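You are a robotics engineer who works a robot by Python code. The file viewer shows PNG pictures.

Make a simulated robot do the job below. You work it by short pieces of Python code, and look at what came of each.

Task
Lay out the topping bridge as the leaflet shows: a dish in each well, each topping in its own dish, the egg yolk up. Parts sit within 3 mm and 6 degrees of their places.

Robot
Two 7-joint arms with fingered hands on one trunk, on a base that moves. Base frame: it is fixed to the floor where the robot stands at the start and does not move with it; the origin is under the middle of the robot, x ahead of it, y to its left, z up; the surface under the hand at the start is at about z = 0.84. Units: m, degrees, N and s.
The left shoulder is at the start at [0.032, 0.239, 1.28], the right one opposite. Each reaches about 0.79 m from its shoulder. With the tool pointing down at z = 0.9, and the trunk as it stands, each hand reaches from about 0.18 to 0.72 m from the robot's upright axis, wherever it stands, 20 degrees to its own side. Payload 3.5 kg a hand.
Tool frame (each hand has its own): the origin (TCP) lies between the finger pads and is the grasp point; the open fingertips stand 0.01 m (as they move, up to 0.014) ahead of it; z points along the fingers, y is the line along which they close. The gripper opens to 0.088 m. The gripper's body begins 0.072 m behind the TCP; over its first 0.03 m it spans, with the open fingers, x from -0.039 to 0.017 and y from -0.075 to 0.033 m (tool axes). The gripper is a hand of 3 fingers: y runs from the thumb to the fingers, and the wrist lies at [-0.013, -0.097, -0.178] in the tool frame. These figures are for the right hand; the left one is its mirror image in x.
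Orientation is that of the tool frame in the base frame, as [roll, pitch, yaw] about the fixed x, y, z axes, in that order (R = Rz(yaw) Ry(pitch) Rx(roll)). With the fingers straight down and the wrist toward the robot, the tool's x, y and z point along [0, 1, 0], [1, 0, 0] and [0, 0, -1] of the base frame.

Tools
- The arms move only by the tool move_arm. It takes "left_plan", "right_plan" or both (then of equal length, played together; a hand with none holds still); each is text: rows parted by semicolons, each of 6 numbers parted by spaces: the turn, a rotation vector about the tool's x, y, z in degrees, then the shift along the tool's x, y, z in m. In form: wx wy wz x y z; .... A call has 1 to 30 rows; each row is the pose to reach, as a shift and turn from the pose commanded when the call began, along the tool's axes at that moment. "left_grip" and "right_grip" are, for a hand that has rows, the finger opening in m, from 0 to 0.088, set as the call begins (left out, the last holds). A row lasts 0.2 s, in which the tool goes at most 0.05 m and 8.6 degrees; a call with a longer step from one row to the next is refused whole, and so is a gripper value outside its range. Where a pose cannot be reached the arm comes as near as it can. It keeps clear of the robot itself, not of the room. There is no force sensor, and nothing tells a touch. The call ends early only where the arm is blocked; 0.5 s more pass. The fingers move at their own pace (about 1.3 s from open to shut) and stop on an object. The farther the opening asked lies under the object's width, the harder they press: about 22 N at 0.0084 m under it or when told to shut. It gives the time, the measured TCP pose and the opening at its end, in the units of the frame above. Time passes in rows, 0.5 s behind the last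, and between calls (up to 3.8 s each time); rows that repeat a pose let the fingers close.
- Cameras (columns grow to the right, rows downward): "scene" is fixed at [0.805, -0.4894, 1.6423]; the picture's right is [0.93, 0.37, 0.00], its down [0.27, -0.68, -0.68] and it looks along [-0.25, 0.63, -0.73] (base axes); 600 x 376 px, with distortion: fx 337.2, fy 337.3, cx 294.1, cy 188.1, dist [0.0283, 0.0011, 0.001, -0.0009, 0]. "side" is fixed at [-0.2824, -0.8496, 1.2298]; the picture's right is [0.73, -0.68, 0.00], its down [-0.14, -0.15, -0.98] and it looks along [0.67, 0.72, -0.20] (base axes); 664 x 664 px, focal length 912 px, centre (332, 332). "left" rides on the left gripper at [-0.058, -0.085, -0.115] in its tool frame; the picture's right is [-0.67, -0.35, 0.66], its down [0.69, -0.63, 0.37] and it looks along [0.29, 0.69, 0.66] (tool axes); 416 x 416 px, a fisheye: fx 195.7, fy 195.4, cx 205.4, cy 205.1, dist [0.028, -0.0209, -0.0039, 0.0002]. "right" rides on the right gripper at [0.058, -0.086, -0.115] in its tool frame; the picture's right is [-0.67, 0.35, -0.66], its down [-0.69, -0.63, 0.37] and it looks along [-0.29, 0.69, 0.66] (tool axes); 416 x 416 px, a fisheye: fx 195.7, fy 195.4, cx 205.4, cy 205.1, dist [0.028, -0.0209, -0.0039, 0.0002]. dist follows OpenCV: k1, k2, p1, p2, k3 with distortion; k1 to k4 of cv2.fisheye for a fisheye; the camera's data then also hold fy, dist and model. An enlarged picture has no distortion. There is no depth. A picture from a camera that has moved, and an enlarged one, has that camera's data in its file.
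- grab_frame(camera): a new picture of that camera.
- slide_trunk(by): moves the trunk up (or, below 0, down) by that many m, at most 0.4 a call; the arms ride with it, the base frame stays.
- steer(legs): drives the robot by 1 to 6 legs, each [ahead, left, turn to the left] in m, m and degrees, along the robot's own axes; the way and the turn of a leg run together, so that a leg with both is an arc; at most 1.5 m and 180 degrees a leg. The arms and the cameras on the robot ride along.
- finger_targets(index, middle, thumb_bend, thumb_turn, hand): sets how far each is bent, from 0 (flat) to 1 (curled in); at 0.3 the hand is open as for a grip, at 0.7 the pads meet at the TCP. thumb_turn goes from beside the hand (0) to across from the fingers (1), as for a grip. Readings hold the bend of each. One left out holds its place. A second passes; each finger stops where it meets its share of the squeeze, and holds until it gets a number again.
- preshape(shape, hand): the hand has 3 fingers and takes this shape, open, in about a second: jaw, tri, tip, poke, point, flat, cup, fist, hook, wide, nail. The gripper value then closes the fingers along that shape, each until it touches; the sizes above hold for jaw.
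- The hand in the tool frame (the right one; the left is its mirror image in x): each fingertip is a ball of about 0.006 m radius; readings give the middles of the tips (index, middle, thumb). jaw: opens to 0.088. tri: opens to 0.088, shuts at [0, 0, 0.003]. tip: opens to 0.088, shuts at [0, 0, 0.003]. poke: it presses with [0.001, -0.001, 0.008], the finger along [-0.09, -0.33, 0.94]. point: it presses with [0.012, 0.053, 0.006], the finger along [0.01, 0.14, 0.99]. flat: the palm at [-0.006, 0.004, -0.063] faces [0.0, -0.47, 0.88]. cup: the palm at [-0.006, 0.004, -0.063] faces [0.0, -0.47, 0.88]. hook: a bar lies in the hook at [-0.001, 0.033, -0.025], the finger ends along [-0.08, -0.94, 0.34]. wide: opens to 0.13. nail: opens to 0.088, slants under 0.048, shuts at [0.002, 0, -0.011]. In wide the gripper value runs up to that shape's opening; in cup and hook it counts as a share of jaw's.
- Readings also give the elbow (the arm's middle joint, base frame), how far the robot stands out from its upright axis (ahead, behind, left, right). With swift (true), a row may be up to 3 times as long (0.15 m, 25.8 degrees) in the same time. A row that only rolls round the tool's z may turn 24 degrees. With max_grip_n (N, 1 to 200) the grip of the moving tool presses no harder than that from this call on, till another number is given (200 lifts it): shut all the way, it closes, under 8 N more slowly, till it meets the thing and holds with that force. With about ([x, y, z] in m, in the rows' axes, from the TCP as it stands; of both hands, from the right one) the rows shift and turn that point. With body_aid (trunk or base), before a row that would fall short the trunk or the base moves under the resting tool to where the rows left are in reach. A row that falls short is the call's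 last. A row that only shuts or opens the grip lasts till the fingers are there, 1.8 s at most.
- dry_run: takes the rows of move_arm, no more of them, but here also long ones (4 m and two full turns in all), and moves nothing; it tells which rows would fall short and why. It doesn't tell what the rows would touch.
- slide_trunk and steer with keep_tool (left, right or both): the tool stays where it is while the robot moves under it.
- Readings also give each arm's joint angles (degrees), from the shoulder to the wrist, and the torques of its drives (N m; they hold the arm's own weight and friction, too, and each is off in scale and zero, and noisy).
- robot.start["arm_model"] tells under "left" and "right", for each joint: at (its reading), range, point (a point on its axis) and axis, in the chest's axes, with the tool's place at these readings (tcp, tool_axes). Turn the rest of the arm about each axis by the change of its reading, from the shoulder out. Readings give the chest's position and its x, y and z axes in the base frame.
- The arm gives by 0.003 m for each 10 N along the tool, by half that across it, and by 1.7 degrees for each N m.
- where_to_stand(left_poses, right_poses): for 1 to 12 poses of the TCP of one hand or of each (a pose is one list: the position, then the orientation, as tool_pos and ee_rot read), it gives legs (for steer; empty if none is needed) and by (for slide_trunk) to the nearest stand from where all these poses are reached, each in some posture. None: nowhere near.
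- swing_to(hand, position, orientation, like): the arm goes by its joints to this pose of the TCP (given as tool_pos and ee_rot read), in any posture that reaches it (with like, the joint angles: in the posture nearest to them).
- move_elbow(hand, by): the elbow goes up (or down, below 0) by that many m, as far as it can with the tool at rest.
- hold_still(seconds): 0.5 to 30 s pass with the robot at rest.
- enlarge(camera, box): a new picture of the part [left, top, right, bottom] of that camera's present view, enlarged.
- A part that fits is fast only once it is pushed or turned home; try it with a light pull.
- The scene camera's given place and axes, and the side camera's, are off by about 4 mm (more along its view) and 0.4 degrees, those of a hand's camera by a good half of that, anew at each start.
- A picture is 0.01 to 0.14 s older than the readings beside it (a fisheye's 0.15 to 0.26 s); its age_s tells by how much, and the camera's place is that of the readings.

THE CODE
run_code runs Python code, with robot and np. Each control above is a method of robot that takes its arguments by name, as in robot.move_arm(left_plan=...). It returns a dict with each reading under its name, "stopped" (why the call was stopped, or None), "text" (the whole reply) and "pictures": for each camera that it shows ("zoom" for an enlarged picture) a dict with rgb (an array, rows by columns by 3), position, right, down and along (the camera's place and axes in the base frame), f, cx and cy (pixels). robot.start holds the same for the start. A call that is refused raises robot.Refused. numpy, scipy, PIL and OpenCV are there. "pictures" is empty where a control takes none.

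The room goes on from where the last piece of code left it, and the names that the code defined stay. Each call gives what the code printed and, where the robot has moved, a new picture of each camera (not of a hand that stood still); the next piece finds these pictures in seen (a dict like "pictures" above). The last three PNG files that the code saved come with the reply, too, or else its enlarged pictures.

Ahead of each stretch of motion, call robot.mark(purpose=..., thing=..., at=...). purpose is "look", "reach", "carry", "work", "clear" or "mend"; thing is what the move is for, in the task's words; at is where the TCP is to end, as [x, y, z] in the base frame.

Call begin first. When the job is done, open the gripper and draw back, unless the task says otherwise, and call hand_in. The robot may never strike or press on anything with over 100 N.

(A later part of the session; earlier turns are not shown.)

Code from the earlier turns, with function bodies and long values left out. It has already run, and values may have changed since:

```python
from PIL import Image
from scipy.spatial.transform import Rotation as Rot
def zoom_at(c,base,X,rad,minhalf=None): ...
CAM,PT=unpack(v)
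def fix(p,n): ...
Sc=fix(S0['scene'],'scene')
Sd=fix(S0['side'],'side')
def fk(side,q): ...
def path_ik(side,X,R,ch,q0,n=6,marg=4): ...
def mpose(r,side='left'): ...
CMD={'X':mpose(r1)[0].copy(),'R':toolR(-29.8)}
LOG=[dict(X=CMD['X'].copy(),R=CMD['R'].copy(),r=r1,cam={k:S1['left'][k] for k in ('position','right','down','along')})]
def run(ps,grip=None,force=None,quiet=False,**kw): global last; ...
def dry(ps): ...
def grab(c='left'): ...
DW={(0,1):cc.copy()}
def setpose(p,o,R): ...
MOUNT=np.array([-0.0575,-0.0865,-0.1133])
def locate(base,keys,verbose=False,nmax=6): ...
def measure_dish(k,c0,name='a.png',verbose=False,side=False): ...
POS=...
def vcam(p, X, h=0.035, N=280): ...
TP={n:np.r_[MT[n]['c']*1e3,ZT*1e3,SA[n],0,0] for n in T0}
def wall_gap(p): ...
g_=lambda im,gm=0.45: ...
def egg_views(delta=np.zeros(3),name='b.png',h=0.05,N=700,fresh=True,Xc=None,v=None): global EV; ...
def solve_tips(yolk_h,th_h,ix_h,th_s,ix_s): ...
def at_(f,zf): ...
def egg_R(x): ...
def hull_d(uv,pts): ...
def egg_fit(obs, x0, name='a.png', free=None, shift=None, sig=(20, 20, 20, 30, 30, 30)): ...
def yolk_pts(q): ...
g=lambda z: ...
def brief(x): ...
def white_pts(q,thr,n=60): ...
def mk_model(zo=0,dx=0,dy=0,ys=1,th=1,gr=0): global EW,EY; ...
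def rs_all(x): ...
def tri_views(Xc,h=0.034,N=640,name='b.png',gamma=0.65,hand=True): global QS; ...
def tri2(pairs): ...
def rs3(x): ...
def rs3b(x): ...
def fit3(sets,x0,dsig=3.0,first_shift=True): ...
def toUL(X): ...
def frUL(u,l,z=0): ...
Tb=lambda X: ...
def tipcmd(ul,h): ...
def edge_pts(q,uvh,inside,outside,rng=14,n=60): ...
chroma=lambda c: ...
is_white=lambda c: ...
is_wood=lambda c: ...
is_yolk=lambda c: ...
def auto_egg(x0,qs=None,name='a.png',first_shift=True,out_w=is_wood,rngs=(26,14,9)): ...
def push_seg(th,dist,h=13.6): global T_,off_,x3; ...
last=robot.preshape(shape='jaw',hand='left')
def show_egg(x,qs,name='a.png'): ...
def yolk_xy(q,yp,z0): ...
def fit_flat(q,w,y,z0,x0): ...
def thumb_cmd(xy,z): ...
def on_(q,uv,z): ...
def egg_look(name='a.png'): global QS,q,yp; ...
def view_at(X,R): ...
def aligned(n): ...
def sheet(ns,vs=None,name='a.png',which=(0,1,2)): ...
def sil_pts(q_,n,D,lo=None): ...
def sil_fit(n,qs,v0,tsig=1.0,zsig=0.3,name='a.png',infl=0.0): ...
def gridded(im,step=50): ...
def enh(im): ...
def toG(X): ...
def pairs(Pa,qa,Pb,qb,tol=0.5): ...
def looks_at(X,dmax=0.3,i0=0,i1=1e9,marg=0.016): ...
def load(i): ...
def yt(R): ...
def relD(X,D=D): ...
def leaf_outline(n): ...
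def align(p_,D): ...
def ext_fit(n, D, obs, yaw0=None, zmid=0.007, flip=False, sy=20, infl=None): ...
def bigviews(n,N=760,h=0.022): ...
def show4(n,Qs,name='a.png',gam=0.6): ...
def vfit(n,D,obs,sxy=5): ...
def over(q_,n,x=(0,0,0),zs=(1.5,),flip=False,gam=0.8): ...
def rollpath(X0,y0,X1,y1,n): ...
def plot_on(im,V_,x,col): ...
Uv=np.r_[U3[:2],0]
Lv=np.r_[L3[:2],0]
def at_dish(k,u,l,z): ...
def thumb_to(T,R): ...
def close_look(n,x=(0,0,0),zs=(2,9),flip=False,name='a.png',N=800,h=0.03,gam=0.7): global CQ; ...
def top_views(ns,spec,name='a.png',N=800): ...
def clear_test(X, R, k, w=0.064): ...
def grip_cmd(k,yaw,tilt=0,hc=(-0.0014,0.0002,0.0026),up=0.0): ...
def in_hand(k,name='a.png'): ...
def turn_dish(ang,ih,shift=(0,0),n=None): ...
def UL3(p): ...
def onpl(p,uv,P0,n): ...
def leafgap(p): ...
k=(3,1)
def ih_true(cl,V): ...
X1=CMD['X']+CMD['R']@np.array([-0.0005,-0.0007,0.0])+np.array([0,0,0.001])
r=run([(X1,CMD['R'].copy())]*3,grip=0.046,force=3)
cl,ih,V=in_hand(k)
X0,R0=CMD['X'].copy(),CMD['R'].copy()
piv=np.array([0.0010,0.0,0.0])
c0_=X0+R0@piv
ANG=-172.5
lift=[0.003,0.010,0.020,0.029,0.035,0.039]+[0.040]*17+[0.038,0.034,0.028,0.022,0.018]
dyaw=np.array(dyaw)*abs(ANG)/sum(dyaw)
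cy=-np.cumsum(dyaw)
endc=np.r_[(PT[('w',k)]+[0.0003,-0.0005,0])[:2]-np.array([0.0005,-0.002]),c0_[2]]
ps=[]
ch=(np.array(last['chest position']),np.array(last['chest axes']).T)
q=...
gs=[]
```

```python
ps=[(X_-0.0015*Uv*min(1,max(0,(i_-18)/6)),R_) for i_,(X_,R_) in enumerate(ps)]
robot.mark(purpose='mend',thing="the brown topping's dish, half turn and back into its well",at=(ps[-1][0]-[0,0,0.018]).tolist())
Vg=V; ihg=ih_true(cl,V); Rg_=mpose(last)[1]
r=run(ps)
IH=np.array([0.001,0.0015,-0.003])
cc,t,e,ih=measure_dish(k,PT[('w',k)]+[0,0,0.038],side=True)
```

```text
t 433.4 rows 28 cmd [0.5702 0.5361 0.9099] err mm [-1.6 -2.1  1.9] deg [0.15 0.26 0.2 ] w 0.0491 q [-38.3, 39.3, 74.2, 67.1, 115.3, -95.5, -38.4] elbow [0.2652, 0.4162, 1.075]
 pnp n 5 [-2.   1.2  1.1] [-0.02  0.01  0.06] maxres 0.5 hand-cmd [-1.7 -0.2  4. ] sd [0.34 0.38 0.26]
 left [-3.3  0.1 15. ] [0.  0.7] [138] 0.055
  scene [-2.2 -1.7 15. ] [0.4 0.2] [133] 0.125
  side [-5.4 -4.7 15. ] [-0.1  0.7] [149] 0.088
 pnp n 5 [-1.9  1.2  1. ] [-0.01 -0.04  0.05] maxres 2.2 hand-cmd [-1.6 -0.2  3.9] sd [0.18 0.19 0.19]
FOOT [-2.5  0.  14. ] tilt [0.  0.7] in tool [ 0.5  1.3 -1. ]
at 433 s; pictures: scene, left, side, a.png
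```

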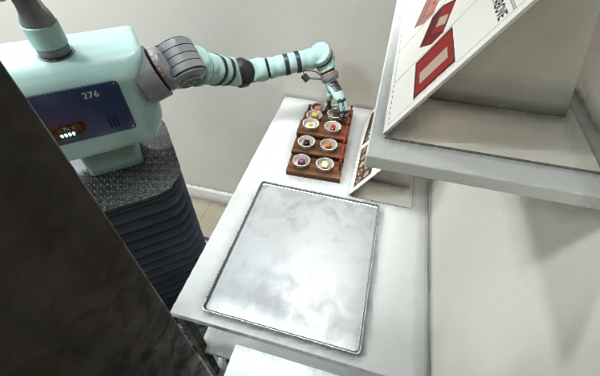

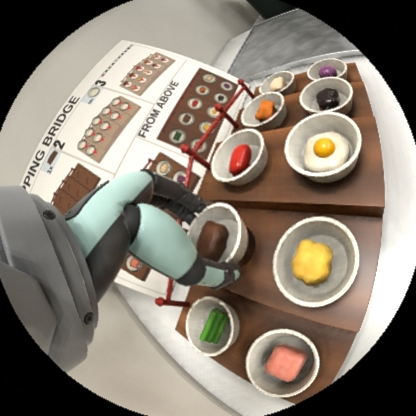

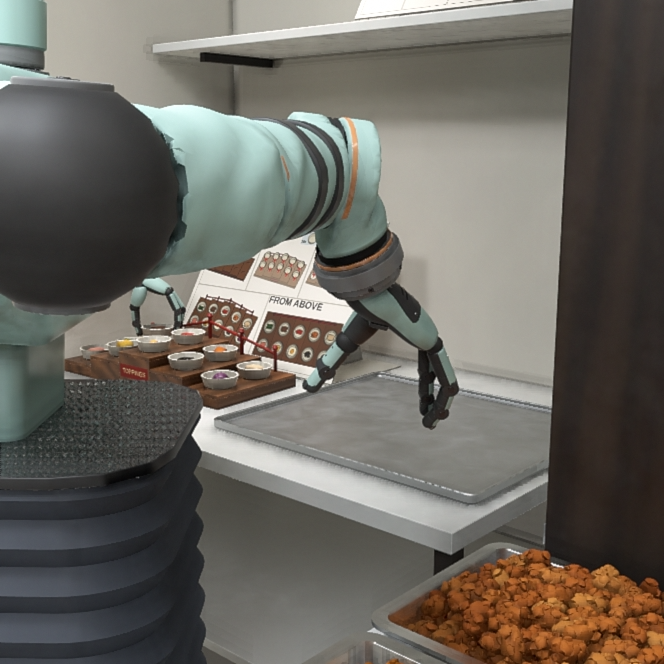

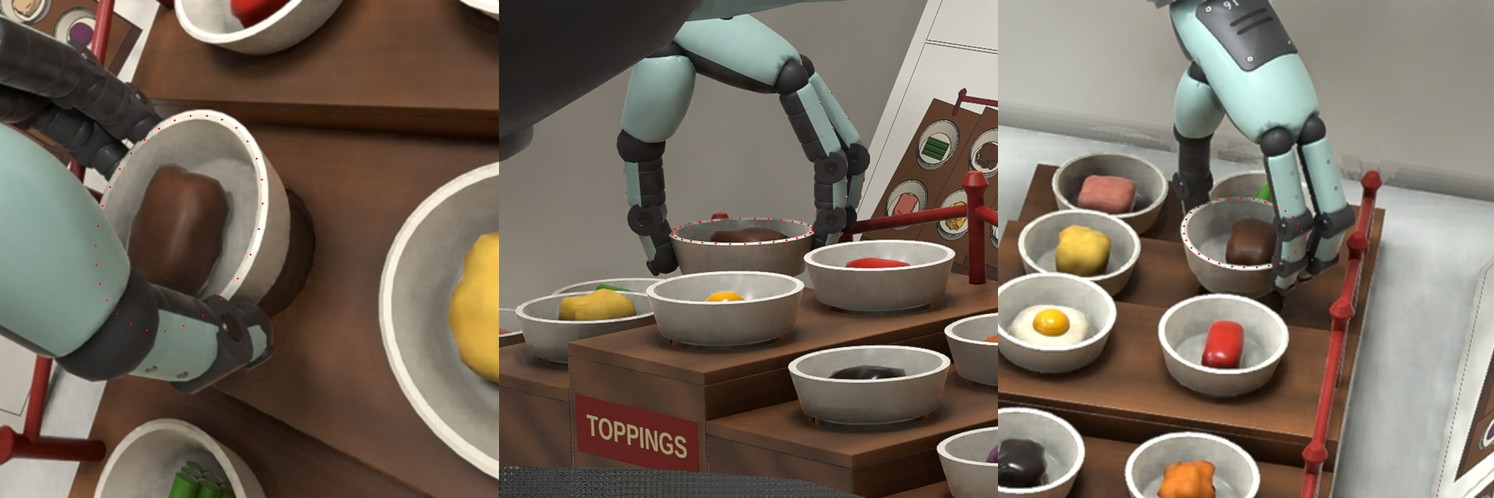

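```python
Dsave=DW[k].copy(); DW[k]=cc.copy()
try:
    TVD=top_views(['brown','yellow','pink'],{'brown':((0,0,0),7,False),'yellow':((0,0,0),6,False),'pink':((0,0,0),6,False)},N=650)
finally:
    DW[k]=Dsave
```

```text
pnp n 7 [-2.   1.3  1.1] [-0.05  0.02  0.04] maxres 0.8 hand-cmd [-1.8 -0.1  3.9] sd [0.34 0.33 0.25]
  align [-0.1  0.  -0.1] [142] 0.044
brown az -179.0 el 44.0
  align [ 0.1 -0.1  0. ] [240] 0.023
yellow az 163.0 el 74.0
  align [-0.1 -0.  -0. ] [238] 0.073
pink az -110.0 el 63.0
at 433 s; pictures: a.png
```

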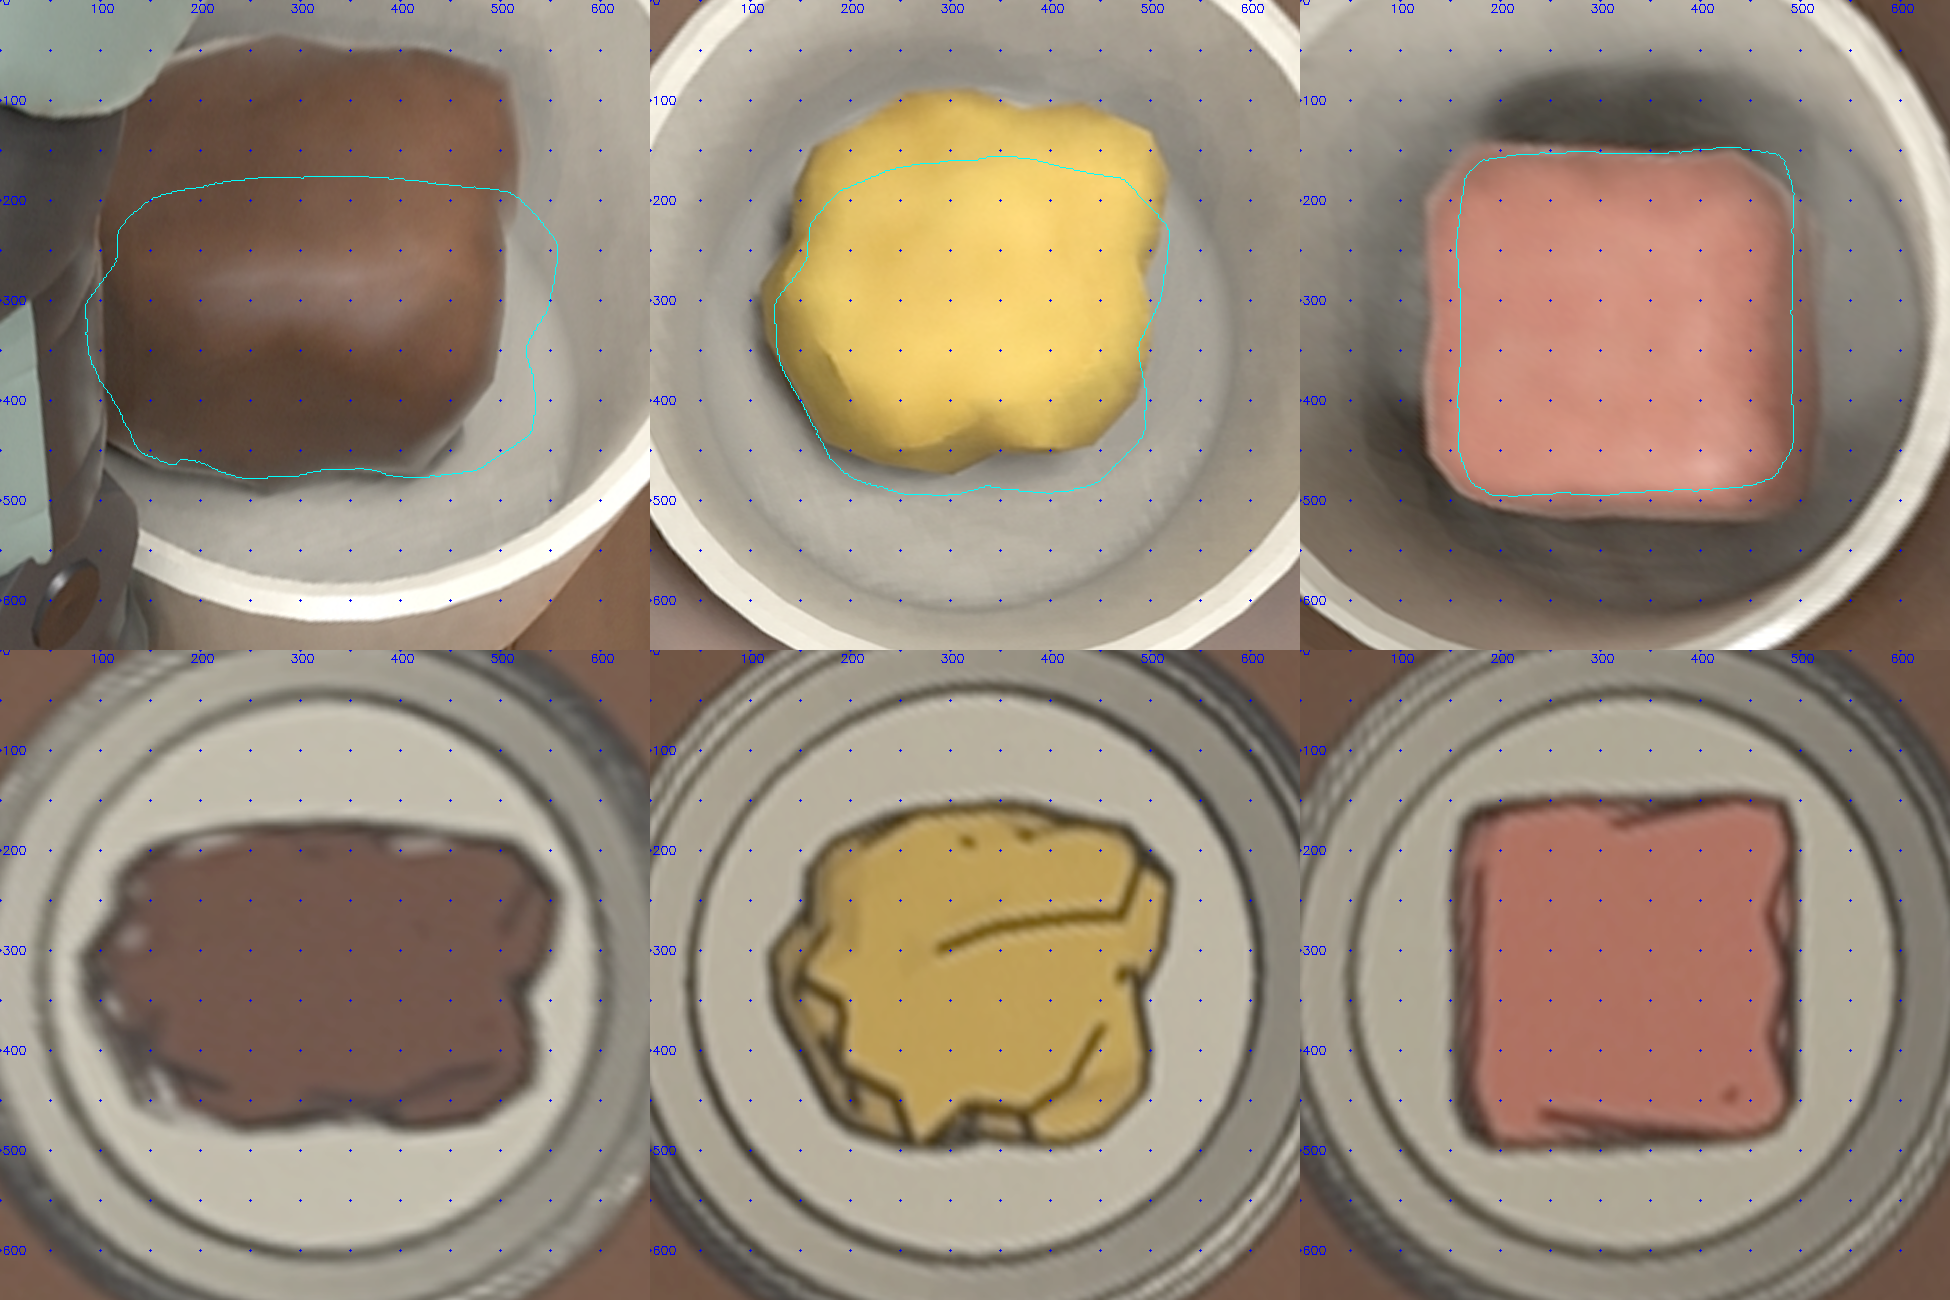

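```python
Vd=TVD['brown']
# same crop in the hand's frame, centred on the dish
def handcrop(V_,c_,N=900,h=0.034):
    q=dict(V_); 
    d=c_-V_['position']; d/=np.linalg.norm(d); return vcam(V_,c_-[0,0,0.006],h,N)
a1=handcrop(Vg,cl); a2=handcrop(Vd,cc)
Image.fromarray(np.hstack([gridded(g_(a1['rgb'],0.7)),gridded(g_(a2['rgb'],0.7))])).save('a.png')
D_=cc; Xc=D_-[0,0,0.007]
qs_=vcam(fix(zoom_at('scene',Sc,Xc,0.036),'scene'),Xc,0.032,800); qd_=vcam(fix(zoom_at('side',Sd,Xc,0.036),'side'),Xc,0.032,800)
Image.fromarray(np.hstack([gridded(g_(qs_['rgb'],0.7)),gridded(g_(qd_['rgb'],0.7))])).save('b.png')
```

```text
at 433 s; pictures: a.png, b.png
```

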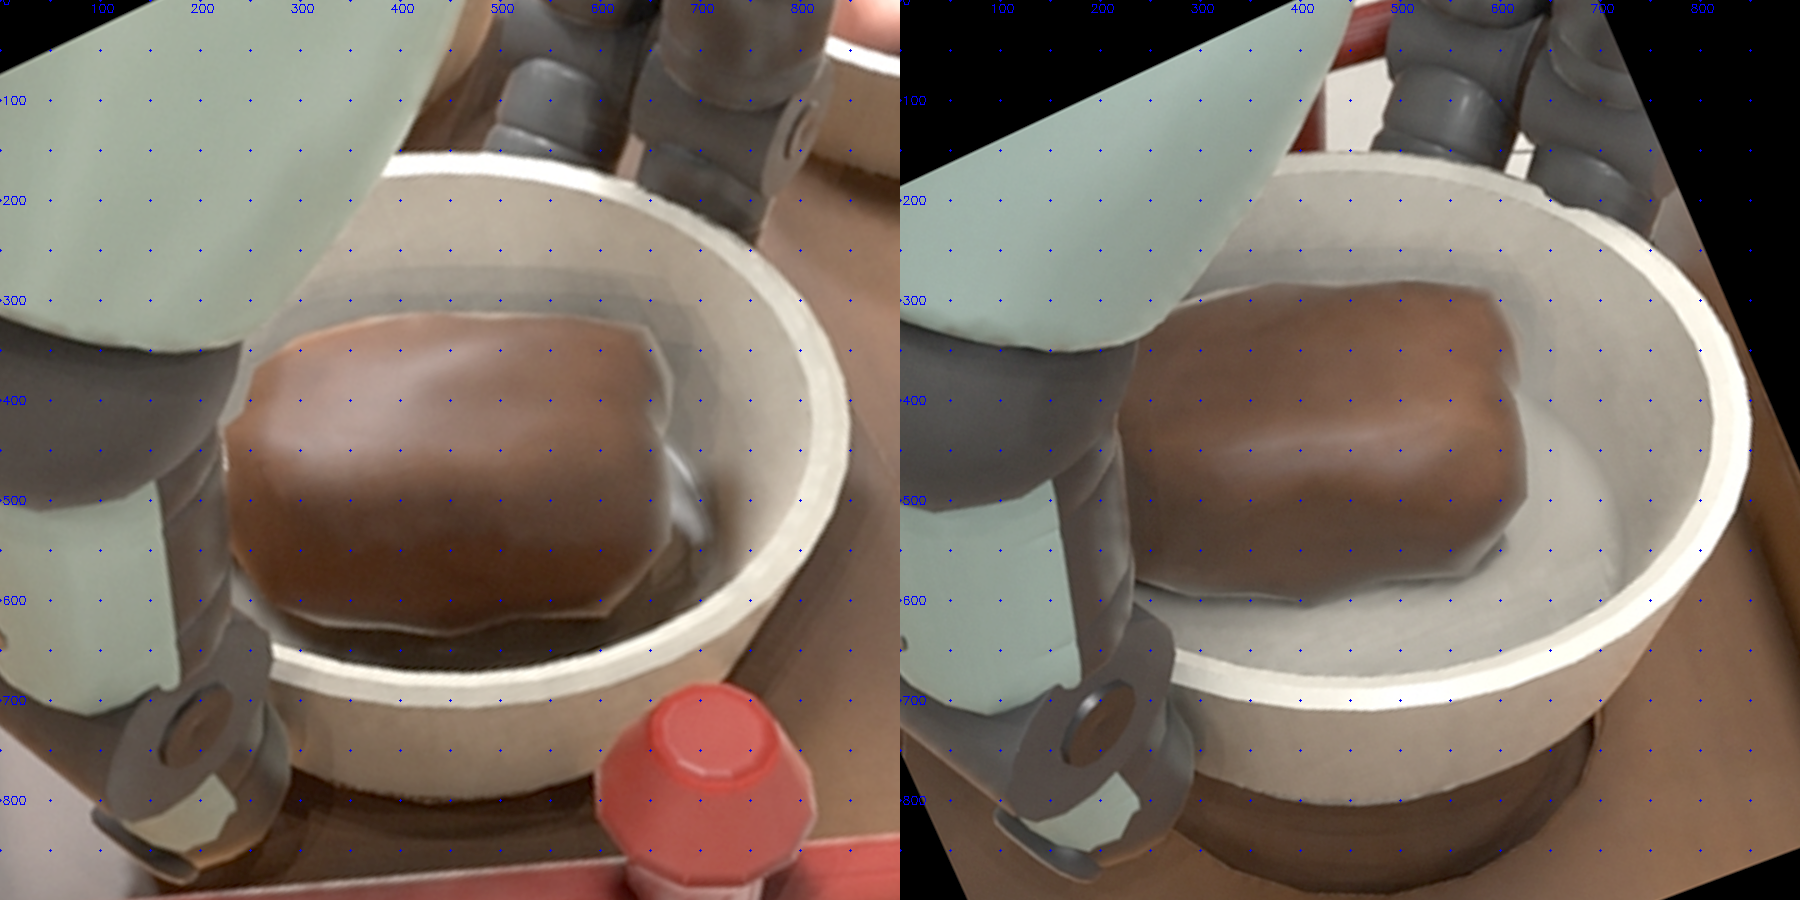

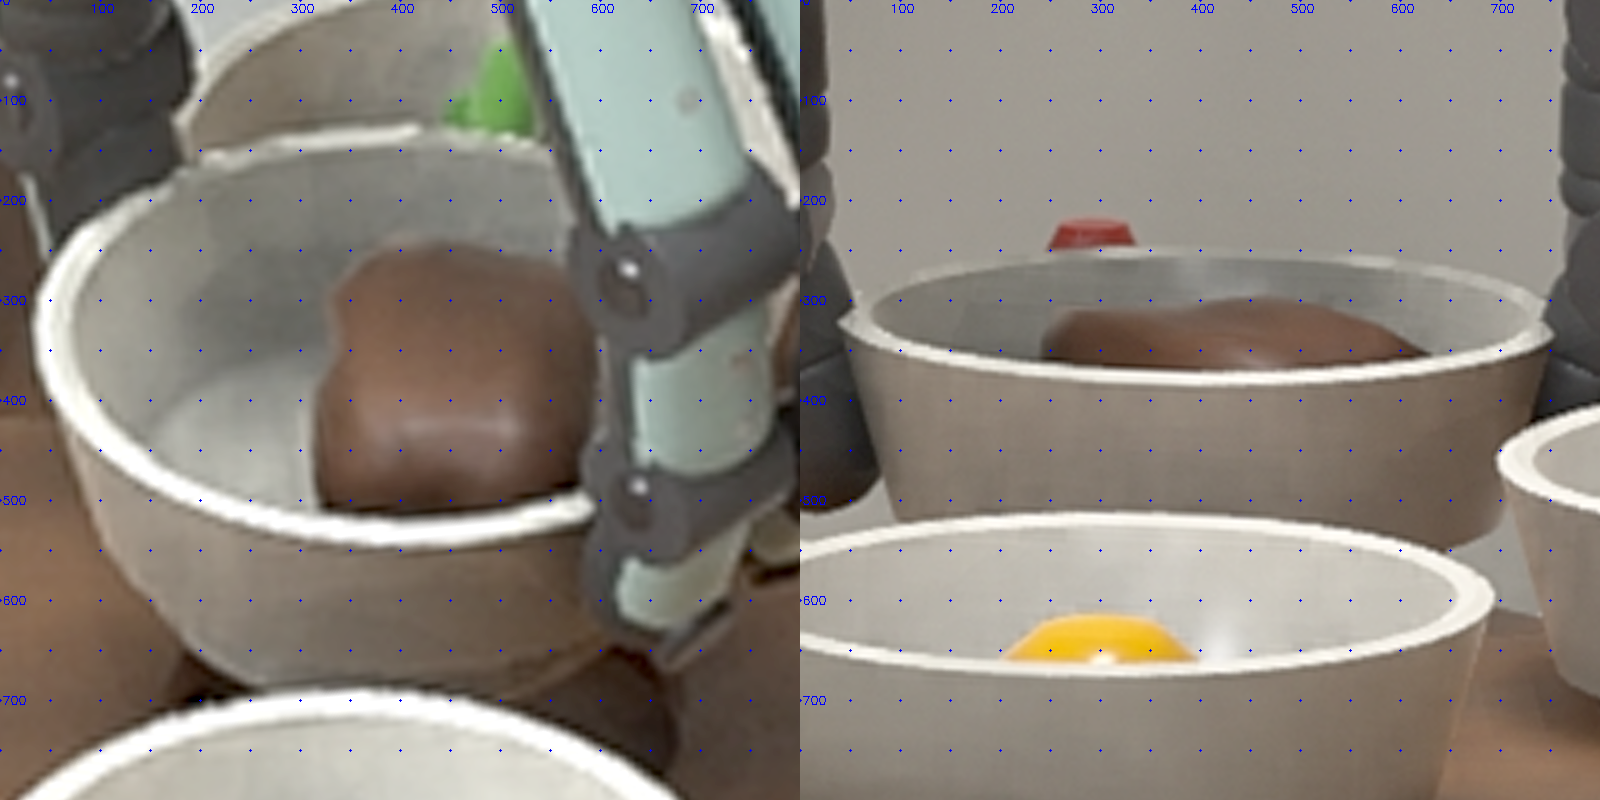

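```python
for L_ in LOG[-48:]:
    r_=L_['r']; R_=L_['R']; X_=L_['X']
    j_=min(DW,key=lambda j:np.linalg.norm((DW[j]-X_)[:2]))
    print(r_['time_s'],j_,relD(X_,DW[j_]),yt(R_),r_['left_shape'],r_['left_width'],r_['left_bend'])
```

```text
351.0 (0, 0) [ 23.5 -11.3  -3.5] (25.0, -0.0) poke 0.0 [0.71, 0.93, 1.0, 1.0]
352.8 (0, 0) [ 15.2 -24.7  40.3] (-17.0, 5.0) poke 0.0 [0.71, 0.93, 1.0, 1.0]
355.3 (0, 0) [ 15.7 -21.7   1.3] (-17.0, 5.0) jaw 0.0475 [0.48, 0.48, 0.48, 1.0]
356.5 (0, 0) [ 15.  -23.2 -10.5] (-16.0, 2.0) jaw 0.0471 [0.48, 0.48, 0.49, 1.0]
357.0 (0, 0) [ 15.  -23.2 -11.7] (-16.0, 2.0) jaw 0.0472 [0.48, 0.49, 0.49, 1.0]
358.3 (0, 0) [ 15.  -23.2 -11.7] (-16.0, 2.0) jaw 0.035 [0.56, 0.54, 0.53, 1.0]
359.4 (0, 0) [ 15.  -23.2   0.3] (-16.0, 2.0) jaw 0.0344 [0.56, 0.55, 0.53, 1.0]
363.3 (2, 0) [-0.6  0.5 17.6] (-78.0, 3.0) jaw 0.0332 [0.56, 0.55, 0.54, 1.0]
364.3 (2, 0) [-0.6  2.1 12.6] (-78.0, 3.0) jaw 0.0316 [0.56, 0.55, 0.55, 1.0]
365.8 (2, 0) [-0.6  2.1 12.6] (-78.0, 3.0) jaw 0.0433 [0.5, 0.51, 0.51, 1.0]
367.4 (2, 0) [-0.1  0.8 -2.8] (-78.0, 0.0) jaw 0.0713 [0.38, 0.38, 0.37, 0.98]
368.7 (2, 0) [-0.9  0.4 -2.8] (-78.0, 0.0) jaw 0.0502 [0.48, 0.49, 0.46, 0.99]
369.7 (2, 0) [ 0.3  0.1 -3.2] (-71.0, 0.0) jaw 0.05 [0.48, 0.49, 0.46, 0.99]
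371.0 (2, 0) [ 0.3  0.1 -3.2] (-71.0, 0.0) jaw 0.0693 [0.39, 0.39, 0.39, 0.99]
372.8 (1, 0) [-7.2 24.8 22.8] (-71.0, 0.0) jaw 0.0693 [0.39, 0.39, 0.39, 0.98]
374.3 (1, 0) [-4.6 27.1 19.6] (-71.0, 0.0) jaw 0.0693 [0.39, 0.39, 0.39, 0.98]
377.2 (0, 0) [  -5.5 -198.8  -14.3] (-30.0, 0.0) jaw 0.0693 [0.39, 0.39, 0.39, 0.98]
378.9 (0, 0) [  -5.5 -198.8  -14.3] (-30.0, 0.0) jaw 0.0503 [0.48, 0.47, 0.46, 1.0]
381.5 (0, 0) [-1.7  1.5  8.5] (-29.0, 0.0) jaw 0.0502 [0.48, 0.47, 0.46, 1.0]
382.9 (0, 0) [-1.4  0.4 -3.3] (-29.0, 0.0) jaw 0.0481 [0.48, 0.49, 0.47, 0.99]
384.2 (0, 0) [-0.1 -0.3 -5.7] (-29.0, 0.0) jaw 0.0461 [0.49, 0.49, 0.5, 1.0]
385.1 (0, 0) [-0.3 -0.1 -7.9] (-29.0, 0.0) jaw 0.046 [0.49, 0.49, 0.5, 1.0]
386.4 (0, 0) [-0.3 -0.1 -7.9] (-29.0, 0.0) jaw 0.0641 [0.41, 0.4, 0.41, 0.99]
389.0 (2, 0) [  8.1 -37.5 100.1] (-29.0, 0.0) jaw 0.0642 [0.4, 0.4, 0.41, 0.99]
392.1 (2, 1) [-14.6 -34.7  10.3] (-80.0, 5.0) jaw 0.0642 [0.4, 0.4, 0.41, 0.99]
393.5 (2, 1) [-11.2 -37.9   3.5] (-80.0, 5.0) jaw 0.0642 [0.4, 0.4, 0.41, 0.99]
395.3 (1, 1) [ -0.7 -21.5  14.3] (-80.0, 5.0) jaw 0.0642 [0.4, 0.4, 0.41, 0.99]
396.6 (1, 1) [  2.2 -24.1  12. ] (-80.0, 5.0) jaw 0.0642 [0.4, 0.4, 0.41, 0.99]
397.4 (1, 1) [  3.5 -27.5  11.5] (-80.0, 5.0) jaw 0.0642 [0.4, 0.4, 0.41, 0.99]
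402.0 (1, 0) [-1.7 -2.3 -3.4] (-30.0, -0.0) jaw 0.066 [0.4, 0.4, 0.39, 0.98]
402.8 (1, 0) [-0.2 -1.6 -3.4] (-30.0, -0.0) jaw 0.0525 [0.47, 0.46, 0.45, 0.99]
403.6 (1, 0) [-1.1 -0.6 -3.4] (-35.0, -0.0) jaw 0.0499 [0.48, 0.48, 0.47, 1.0]
404.9 (1, 0) [-1.1 -0.6 -3.4] (-35.0, -0.0) jaw 0.0617 [0.42, 0.42, 0.42, 0.99]
408.3 (1, 1) [-3.4 -3.1 11.1] (48.0, 3.0) jaw 0.0617 [0.42, 0.42, 0.42, 0.99]
409.5 (1, 1) [-1.8 -0.8 -3.4] (48.0, 3.0) jaw 0.0617 [0.42, 0.42, 0.42, 0.99]
410.7 (1, 1) [-1.8 -0.8 -3.4] (48.0, 3.0) jaw 0.0504 [0.48, 0.47, 0.47, 1.0]
411.9 (1, 1) [-0.7 -0.4 -3.4] (34.0, 3.0) jaw 0.05 [0.48, 0.47, 0.47, 0.99]
412.6 (1, 1) [-0.8 -0.4 -3.4] (29.0, 3.0) jaw 0.05 [0.48, 0.47, 0.47, 0.99]
414.1 (1, 1) [-1.5 -0.7 -3.4] (29.0, 3.0) jaw 0.0595 [0.43, 0.43, 0.43, 0.99]
416.3 (2, 1) [-0.4 -0.8 11.1] (48.0, 3.0) jaw 0.0597 [0.43, 0.43, 0.43, 0.99]
417.3 (2, 1) [-1.  -1.  -3.4] (48.0, 3.0) jaw 0.0634 [0.42, 0.41, 0.41, 0.99]
418.2 (2, 1) [-0.2 -0.1 -4.1] (48.0, 3.0) jaw 0.0516 [0.47, 0.47, 0.46, 1.0]
419.1 (2, 1) [-0.4 -0.2 -4.1] (52.0, 3.0) jaw 0.05 [0.48, 0.48, 0.47, 0.99]
420.4 (2, 1) [-0.1 -0.2 -4.6] (52.0, 3.0) jaw 0.0611 [0.42, 0.42, 0.43, 0.99]
424.0 (3, 1) [ 0.9  0.9 15.6] (142.0, 3.0) jaw 0.0614 [0.42, 0.42, 0.42, 0.99]
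425.8 (3, 1) [-2.8  0.9 -5.9] (142.0, 3.0) jaw 0.0614 [0.42, 0.42, 0.42, 0.99]
426.9 (3, 1) [-2.   0.7 -4.9] (142.0, 3.0) jaw 0.0499 [0.47, 0.48, 0.47, 1.0]
433.4 (3, 1) [-1.7  2.1 13.1] (-30.0, 3.0) jaw 0.0491 [0.47, 0.48, 0.47, 0.99]
at 433 s; pictures: none, as the robot has not moved
```

```python
n='yellow'; D_=DW[POS[n]]; Xc=D_-[0,0,0.007]
sc_=align(fix(zoom_at('scene',Sc,Xc,0.04),'scene'),D_); sd_=fix(zoom_at('side',Sd,Xc,0.04),'side')
YQ3=[vcam(TVD[n],Xc,0.03,900),vcam(sc_,Xc,0.03,900)]
Image.fromarray(np.hstack([gridded(over(q_,n,(2.0,0.5,0),(7,),gam=0.8)) for q_ in YQ3])).save('a.png')
for j in DW: print(j,relD(DW[j],PT[('w',j)]+[0.0003,-0.0005,0]))
print([ (L_['r']['time_s'],L_['r']['left_fingertips']) for L_ in LOG if L_['r']['left_shape']=='poke'][-2:])
print(TP.get('yellow'),TP.get('brown'))
```

```text
align [ 0.  -0.1 -0.1] [217] 0.109
(0, 1) [ 1.4  0.9 19.7]
(4, 1) [-1.6  1.1 19.7]
(4, 0) [ 0.1  0.1 19.7]
(3, 1) [-0.6 -0.8 19.7]
(3, 0) [-1.1 -1.  19.7]
(2, 1) [ 0.2  0.8 19.7]
(2, 0) [ 0.3 -0.7 19.7]
(1, 1) [ 0.1  0.5 19.7]
(1, 0) [ 1.4 -0.1 19.7]
(0, 0) [ 1.2 -0.1 19.7]
[(351.0, [[-0.0025, 0.0003, 0.002], [0.0079, -0.0024, -0.0398], [-0.0046, -0.0034, -0.0346]]), (352.8, [[-0.0025, 0.0003, 0.002], [0.0079, -0.0024, -0.0398], [-0.0046, -0.0034, -0.0346]])]
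[773.7356 136.3713 843.1     50.       0.       0.    ] [ 714.8286 -179.3598  843.1     -36.        0.        0.    ]
at 433 s; pictures: a.png
```

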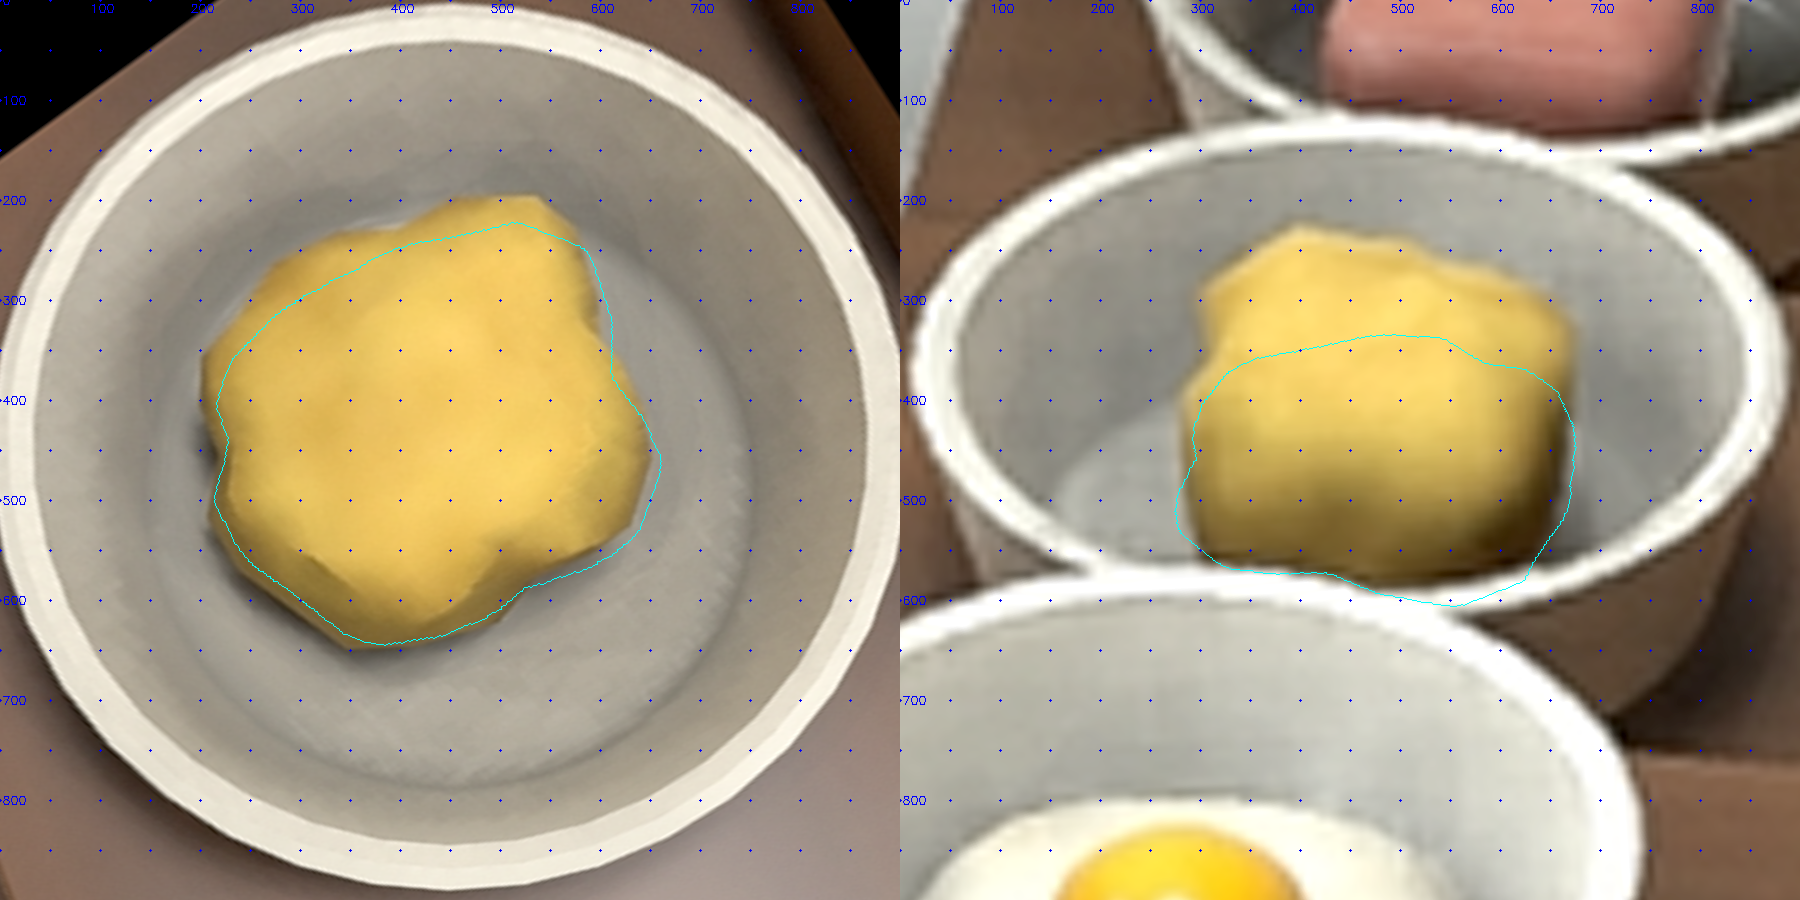

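```python
X0,R0=CMD['X'].copy(),CMD['R'].copy(); d=np.array([0.0028,-0.0004,-0.0095])
robot.mark(purpose='mend',thing="the brown topping's dish, back into its well",at=(X0+d-[0,0,0.0085]).tolist())
r=run([(X0+d*[0.6,0.6,0.35],R0),(X0+d*[1,1,0.75],R0),(X0+d,R0)])
IH=np.array([0.0005,0.0013,-0.001])
cc,t,e,ih=measure_dish(k,PT[('w',k)]+[0,0,0.028],side=True)
```

```text
t 434.3 rows 3 cmd [0.573  0.5357 0.9004] err mm [-0.9 -1.6  4.1] deg [0.12 0.4  0.2 ] w 0.0491 q [-37.1, 39.3, 73.7, 65.9, 114.3, -94.8, -39.6] elbow [0.2675, 0.4112, 1.071]
 pnp n 5 [0.2 1.7 0.4] [0.01 0.04 0.14] maxres 0.4 hand-cmd [ 0.2 -0.6  4.4] sd [0.33 0.36 0.24]
 left [ 1.7 -0.9  5.9] [-0.1  0.6] [138] 0.053
  scene [ 1.4 -2.2  5.9] [0.3 0.4] [141] 0.12
  side [-0.8 -4.   5.9] [-0.4  0.2] [132] 0.074
 pnp n 5 [0.2 1.7 0.2] [ 0.02 -0.04  0.13] maxres 1.9 hand-cmd [ 0.2 -0.6  4.3] sd [0.25 0.22 0.28]
FOOT [ 1.4 -1.   5.6] tilt [-0.1  0.6] in tool [-0.1  0.8 -1.7]
at 434 s; pictures: scene, left, side, a.png
```

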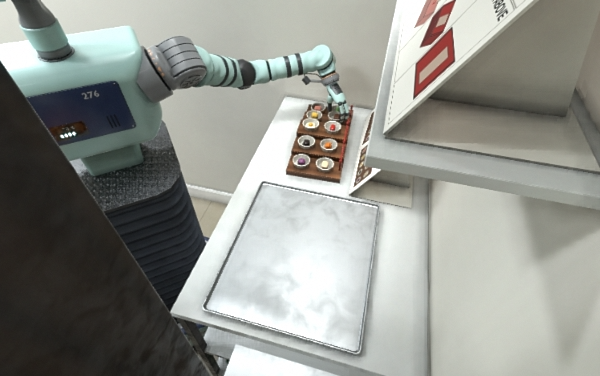

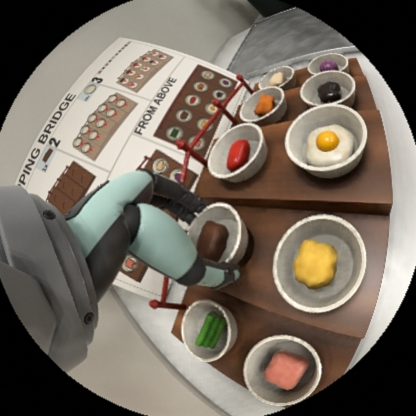

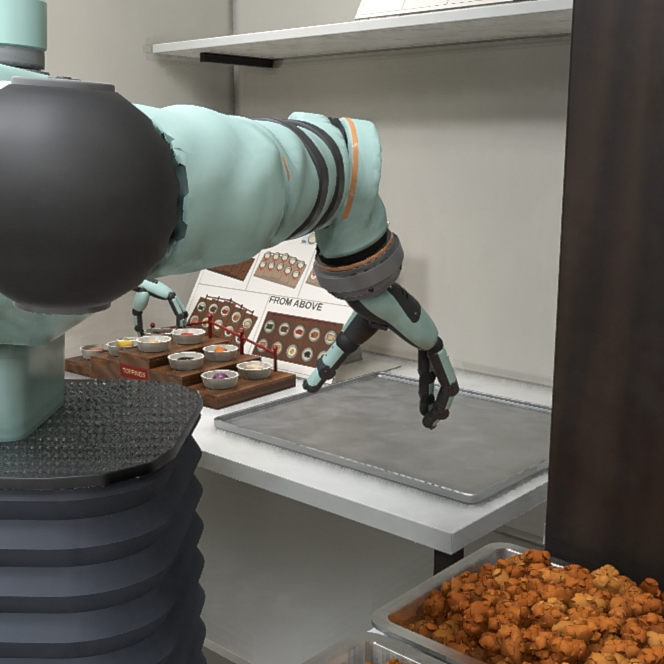

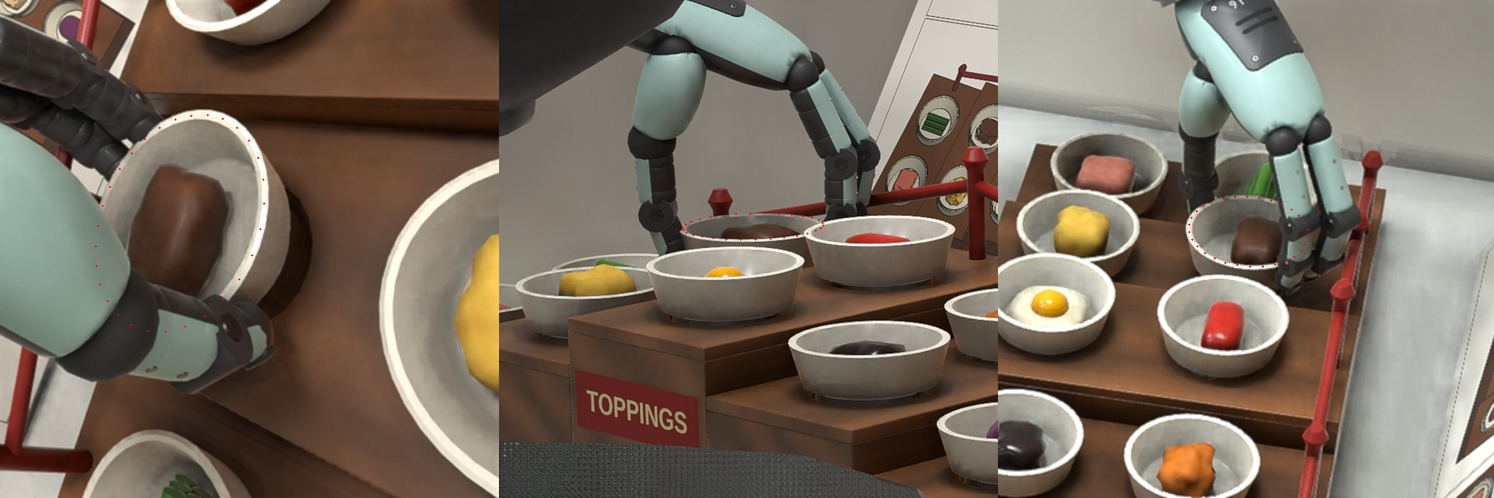

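```python
X0,R0=CMD['X'].copy(),CMD['R'].copy(); d=np.array([-0.0011,0.0007,-0.0092])
tq=np.array(last['left_joint torques'])
r=run([(X0+d*[0.8,0.8,0.15],R0),(X0+d*[1,1,0.35],R0),(X0+d*[1,1,0.6],R0),(X0+d*[1,1,0.83],R0),(X0+d,R0)]); print('dtorque',(np.array(r['left_joint torques'])-tq).round(1))
cc,t,e,ih=measure_dish(k,PT[('w',k)]+[0,0,0.020],side=False)
```

```text
t 435.6 rows 5 cmd [0.5719 0.5364 0.8912] err mm [-1.8 -3.4  2.9] deg [0.07 0.31 0.2 ] w 0.0493 q [-36.5, 38.8, 73.5, 65.0, 113.6, -94.3, -41.0] elbow [0.2679, 0.4095, 1.0683]
dtorque [ 0.8  0.1 -0.2 -0.4  0.1 -0.   0. ]
 pnp n 5 [-0.8  3.   1.6] [-0.    0.02  0.08] maxres 0.4 hand-cmd [-1.4 -1.1  5.1] sd [0.3  0.33 0.23]
 left [-1.  -0.1 -2.7] [0.2 0.4] [140] 0.049
  scene [-0.8 -2.4 -2.7] [0.3 0.1] [129] 0.13
 pnp n 5 [-0.8  3.   1.6] [ 0.01 -0.03  0.07] maxres 4.2 hand-cmd [-1.3 -1.1  5. ] sd [0.25 0.2  0.31]
FOOT [-0.9 -0.2 -2.9] tilt [0.2 0.4] in tool [ 0.6  0.8 -1.7]
at 436 s; pictures: scene, left, side, a.png
```

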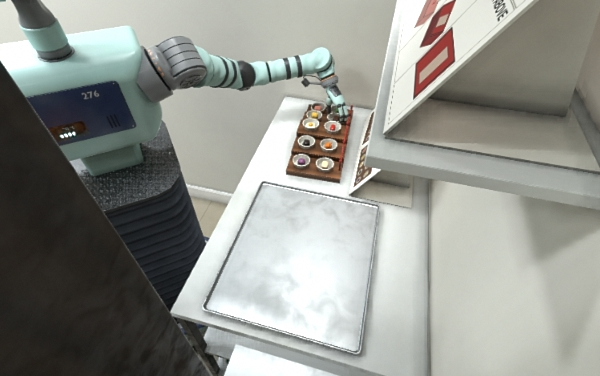

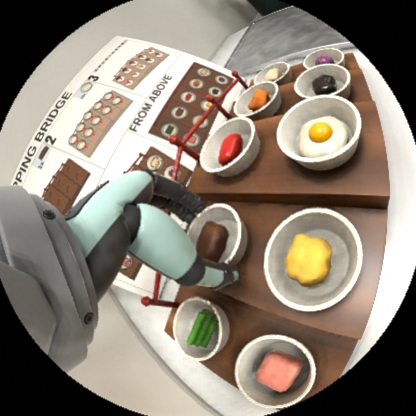

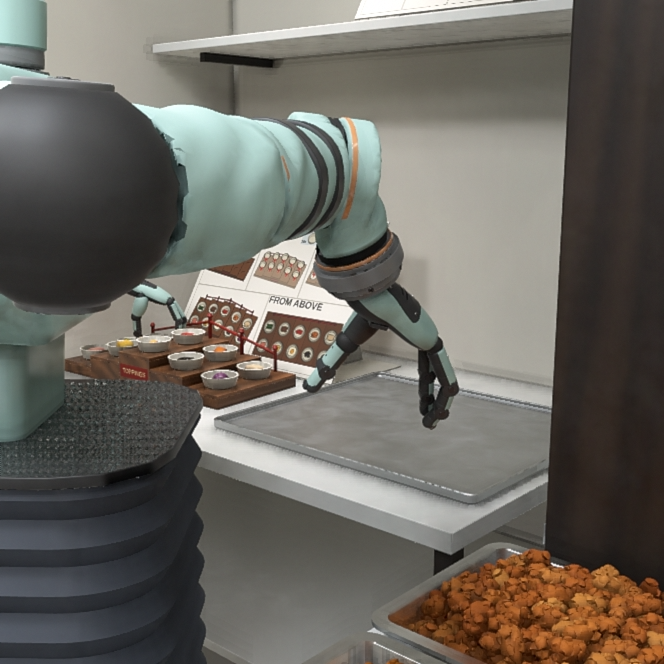

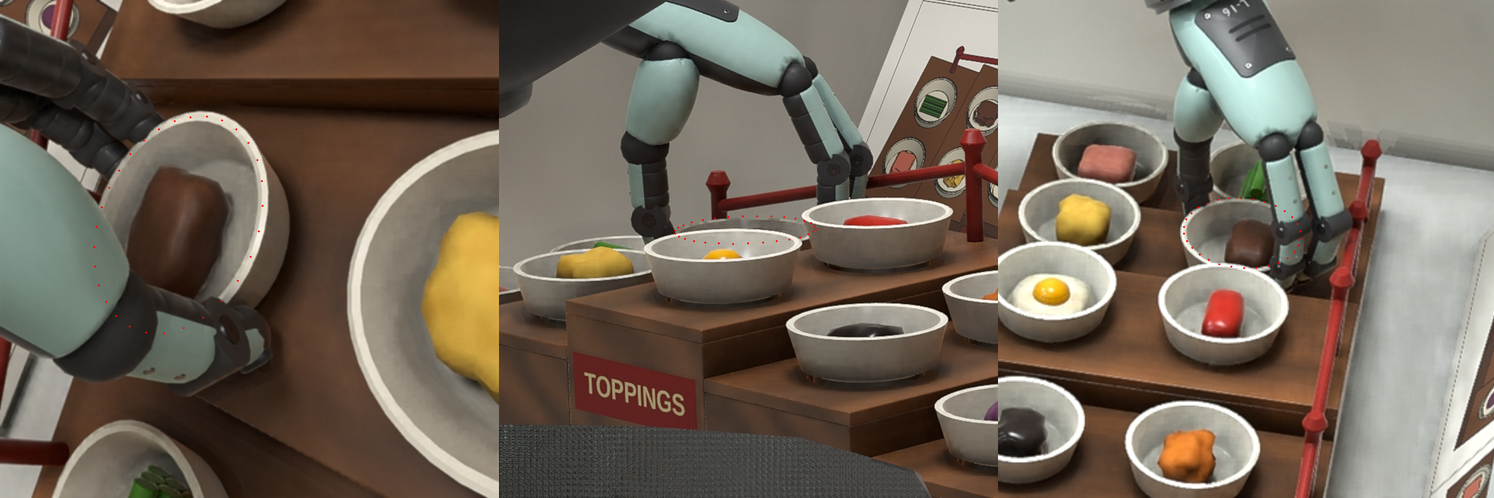

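```python
Tt=cc-CMD['R']@np.array([-0.0005,0.0002,-0.0039])
for w_ in (0.0495,0.059,0.061):
    print(w_,[clear_test(Tt+[0.0005,0.0003,0.001+dz],CMD['R'],k,w_) for dz in (-0.001,0.008)])
print([ (L_['r']['time_s'],relD(L_['X'],DW[(0,0)]),yt(L_['R'])) for L_ in LOG if L_['r']['left_shape']=='poke'])
Dsave=DW[k].copy(); DW[k]=cc.copy()
try:
    P_=grab(); o_,R_=locate(P_,[('p',j) for j in DW if j!=k],nmax=7); Xc=cc-[0,0,0.007]
    Vd2=align(setpose(zoom_at('left',P_,Xc,0.04),o_,R_),cc); sc_=align(fix(zoom_at('scene',Sc,Xc,0.04),'scene'),cc)
    BQ3=[vcam(Vd2,Xc,0.032,900),vcam(sc_,Xc,0.032,900)]
    Image.fromarray(np.hstack([gridded(over(q_,'brown',(4.4,2.8,0),(2,9),gam=0.7)) for q_ in BQ3])).save('a.png')
finally: DW[k]=Dsave
```

```text
0.0495 [{'rail': 3.9, 'post': 10.2, 'dishes': 18.1, 'steps': 4.5}, {'rail': 5.0, 'post': 10.1, 'dishes': 18.2, 'steps': 9.0}]
0.059 [{'rail': 1.4, 'post': 10.7, 'dishes': 17.2, 'steps': 4.3}, {'rail': 2.1, 'post': 10.5, 'dishes': 17.2, 'steps': 6.2}]
0.061 [{'rail': 0.8, 'post': 10.8, 'dishes': 17.0, 'steps': 4.3}, {'rail': 1.5, 'post': 10.7, 'dishes': 17.0, 'steps': 5.6}]
[(346.6, array([31.4, 18.4, -0.9]), (25.0, -0.0)), (349.1, array([30.8,  5. , -3. ]), (25.0, -0.0)), (351.0, array([ 23.5, -11.3,  -3.5]), (25.0, -0.0)), (352.8, array([ 15.2, -24.7,  40.3]), (-17.0, 5.0))]
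 pnp n 7 [-0.8  3.   1.6] [0.01 0.02 0.06] maxres 0.5 hand-cmd [-1.4 -1.1  5. ] sd [0.29 0.3  0.22]
  align [-0.  -0.1 -0. ] [142] 0.049
  align [0.3 0.7 0.8] [125] 0.129
at 436 s; pictures: a.png
```

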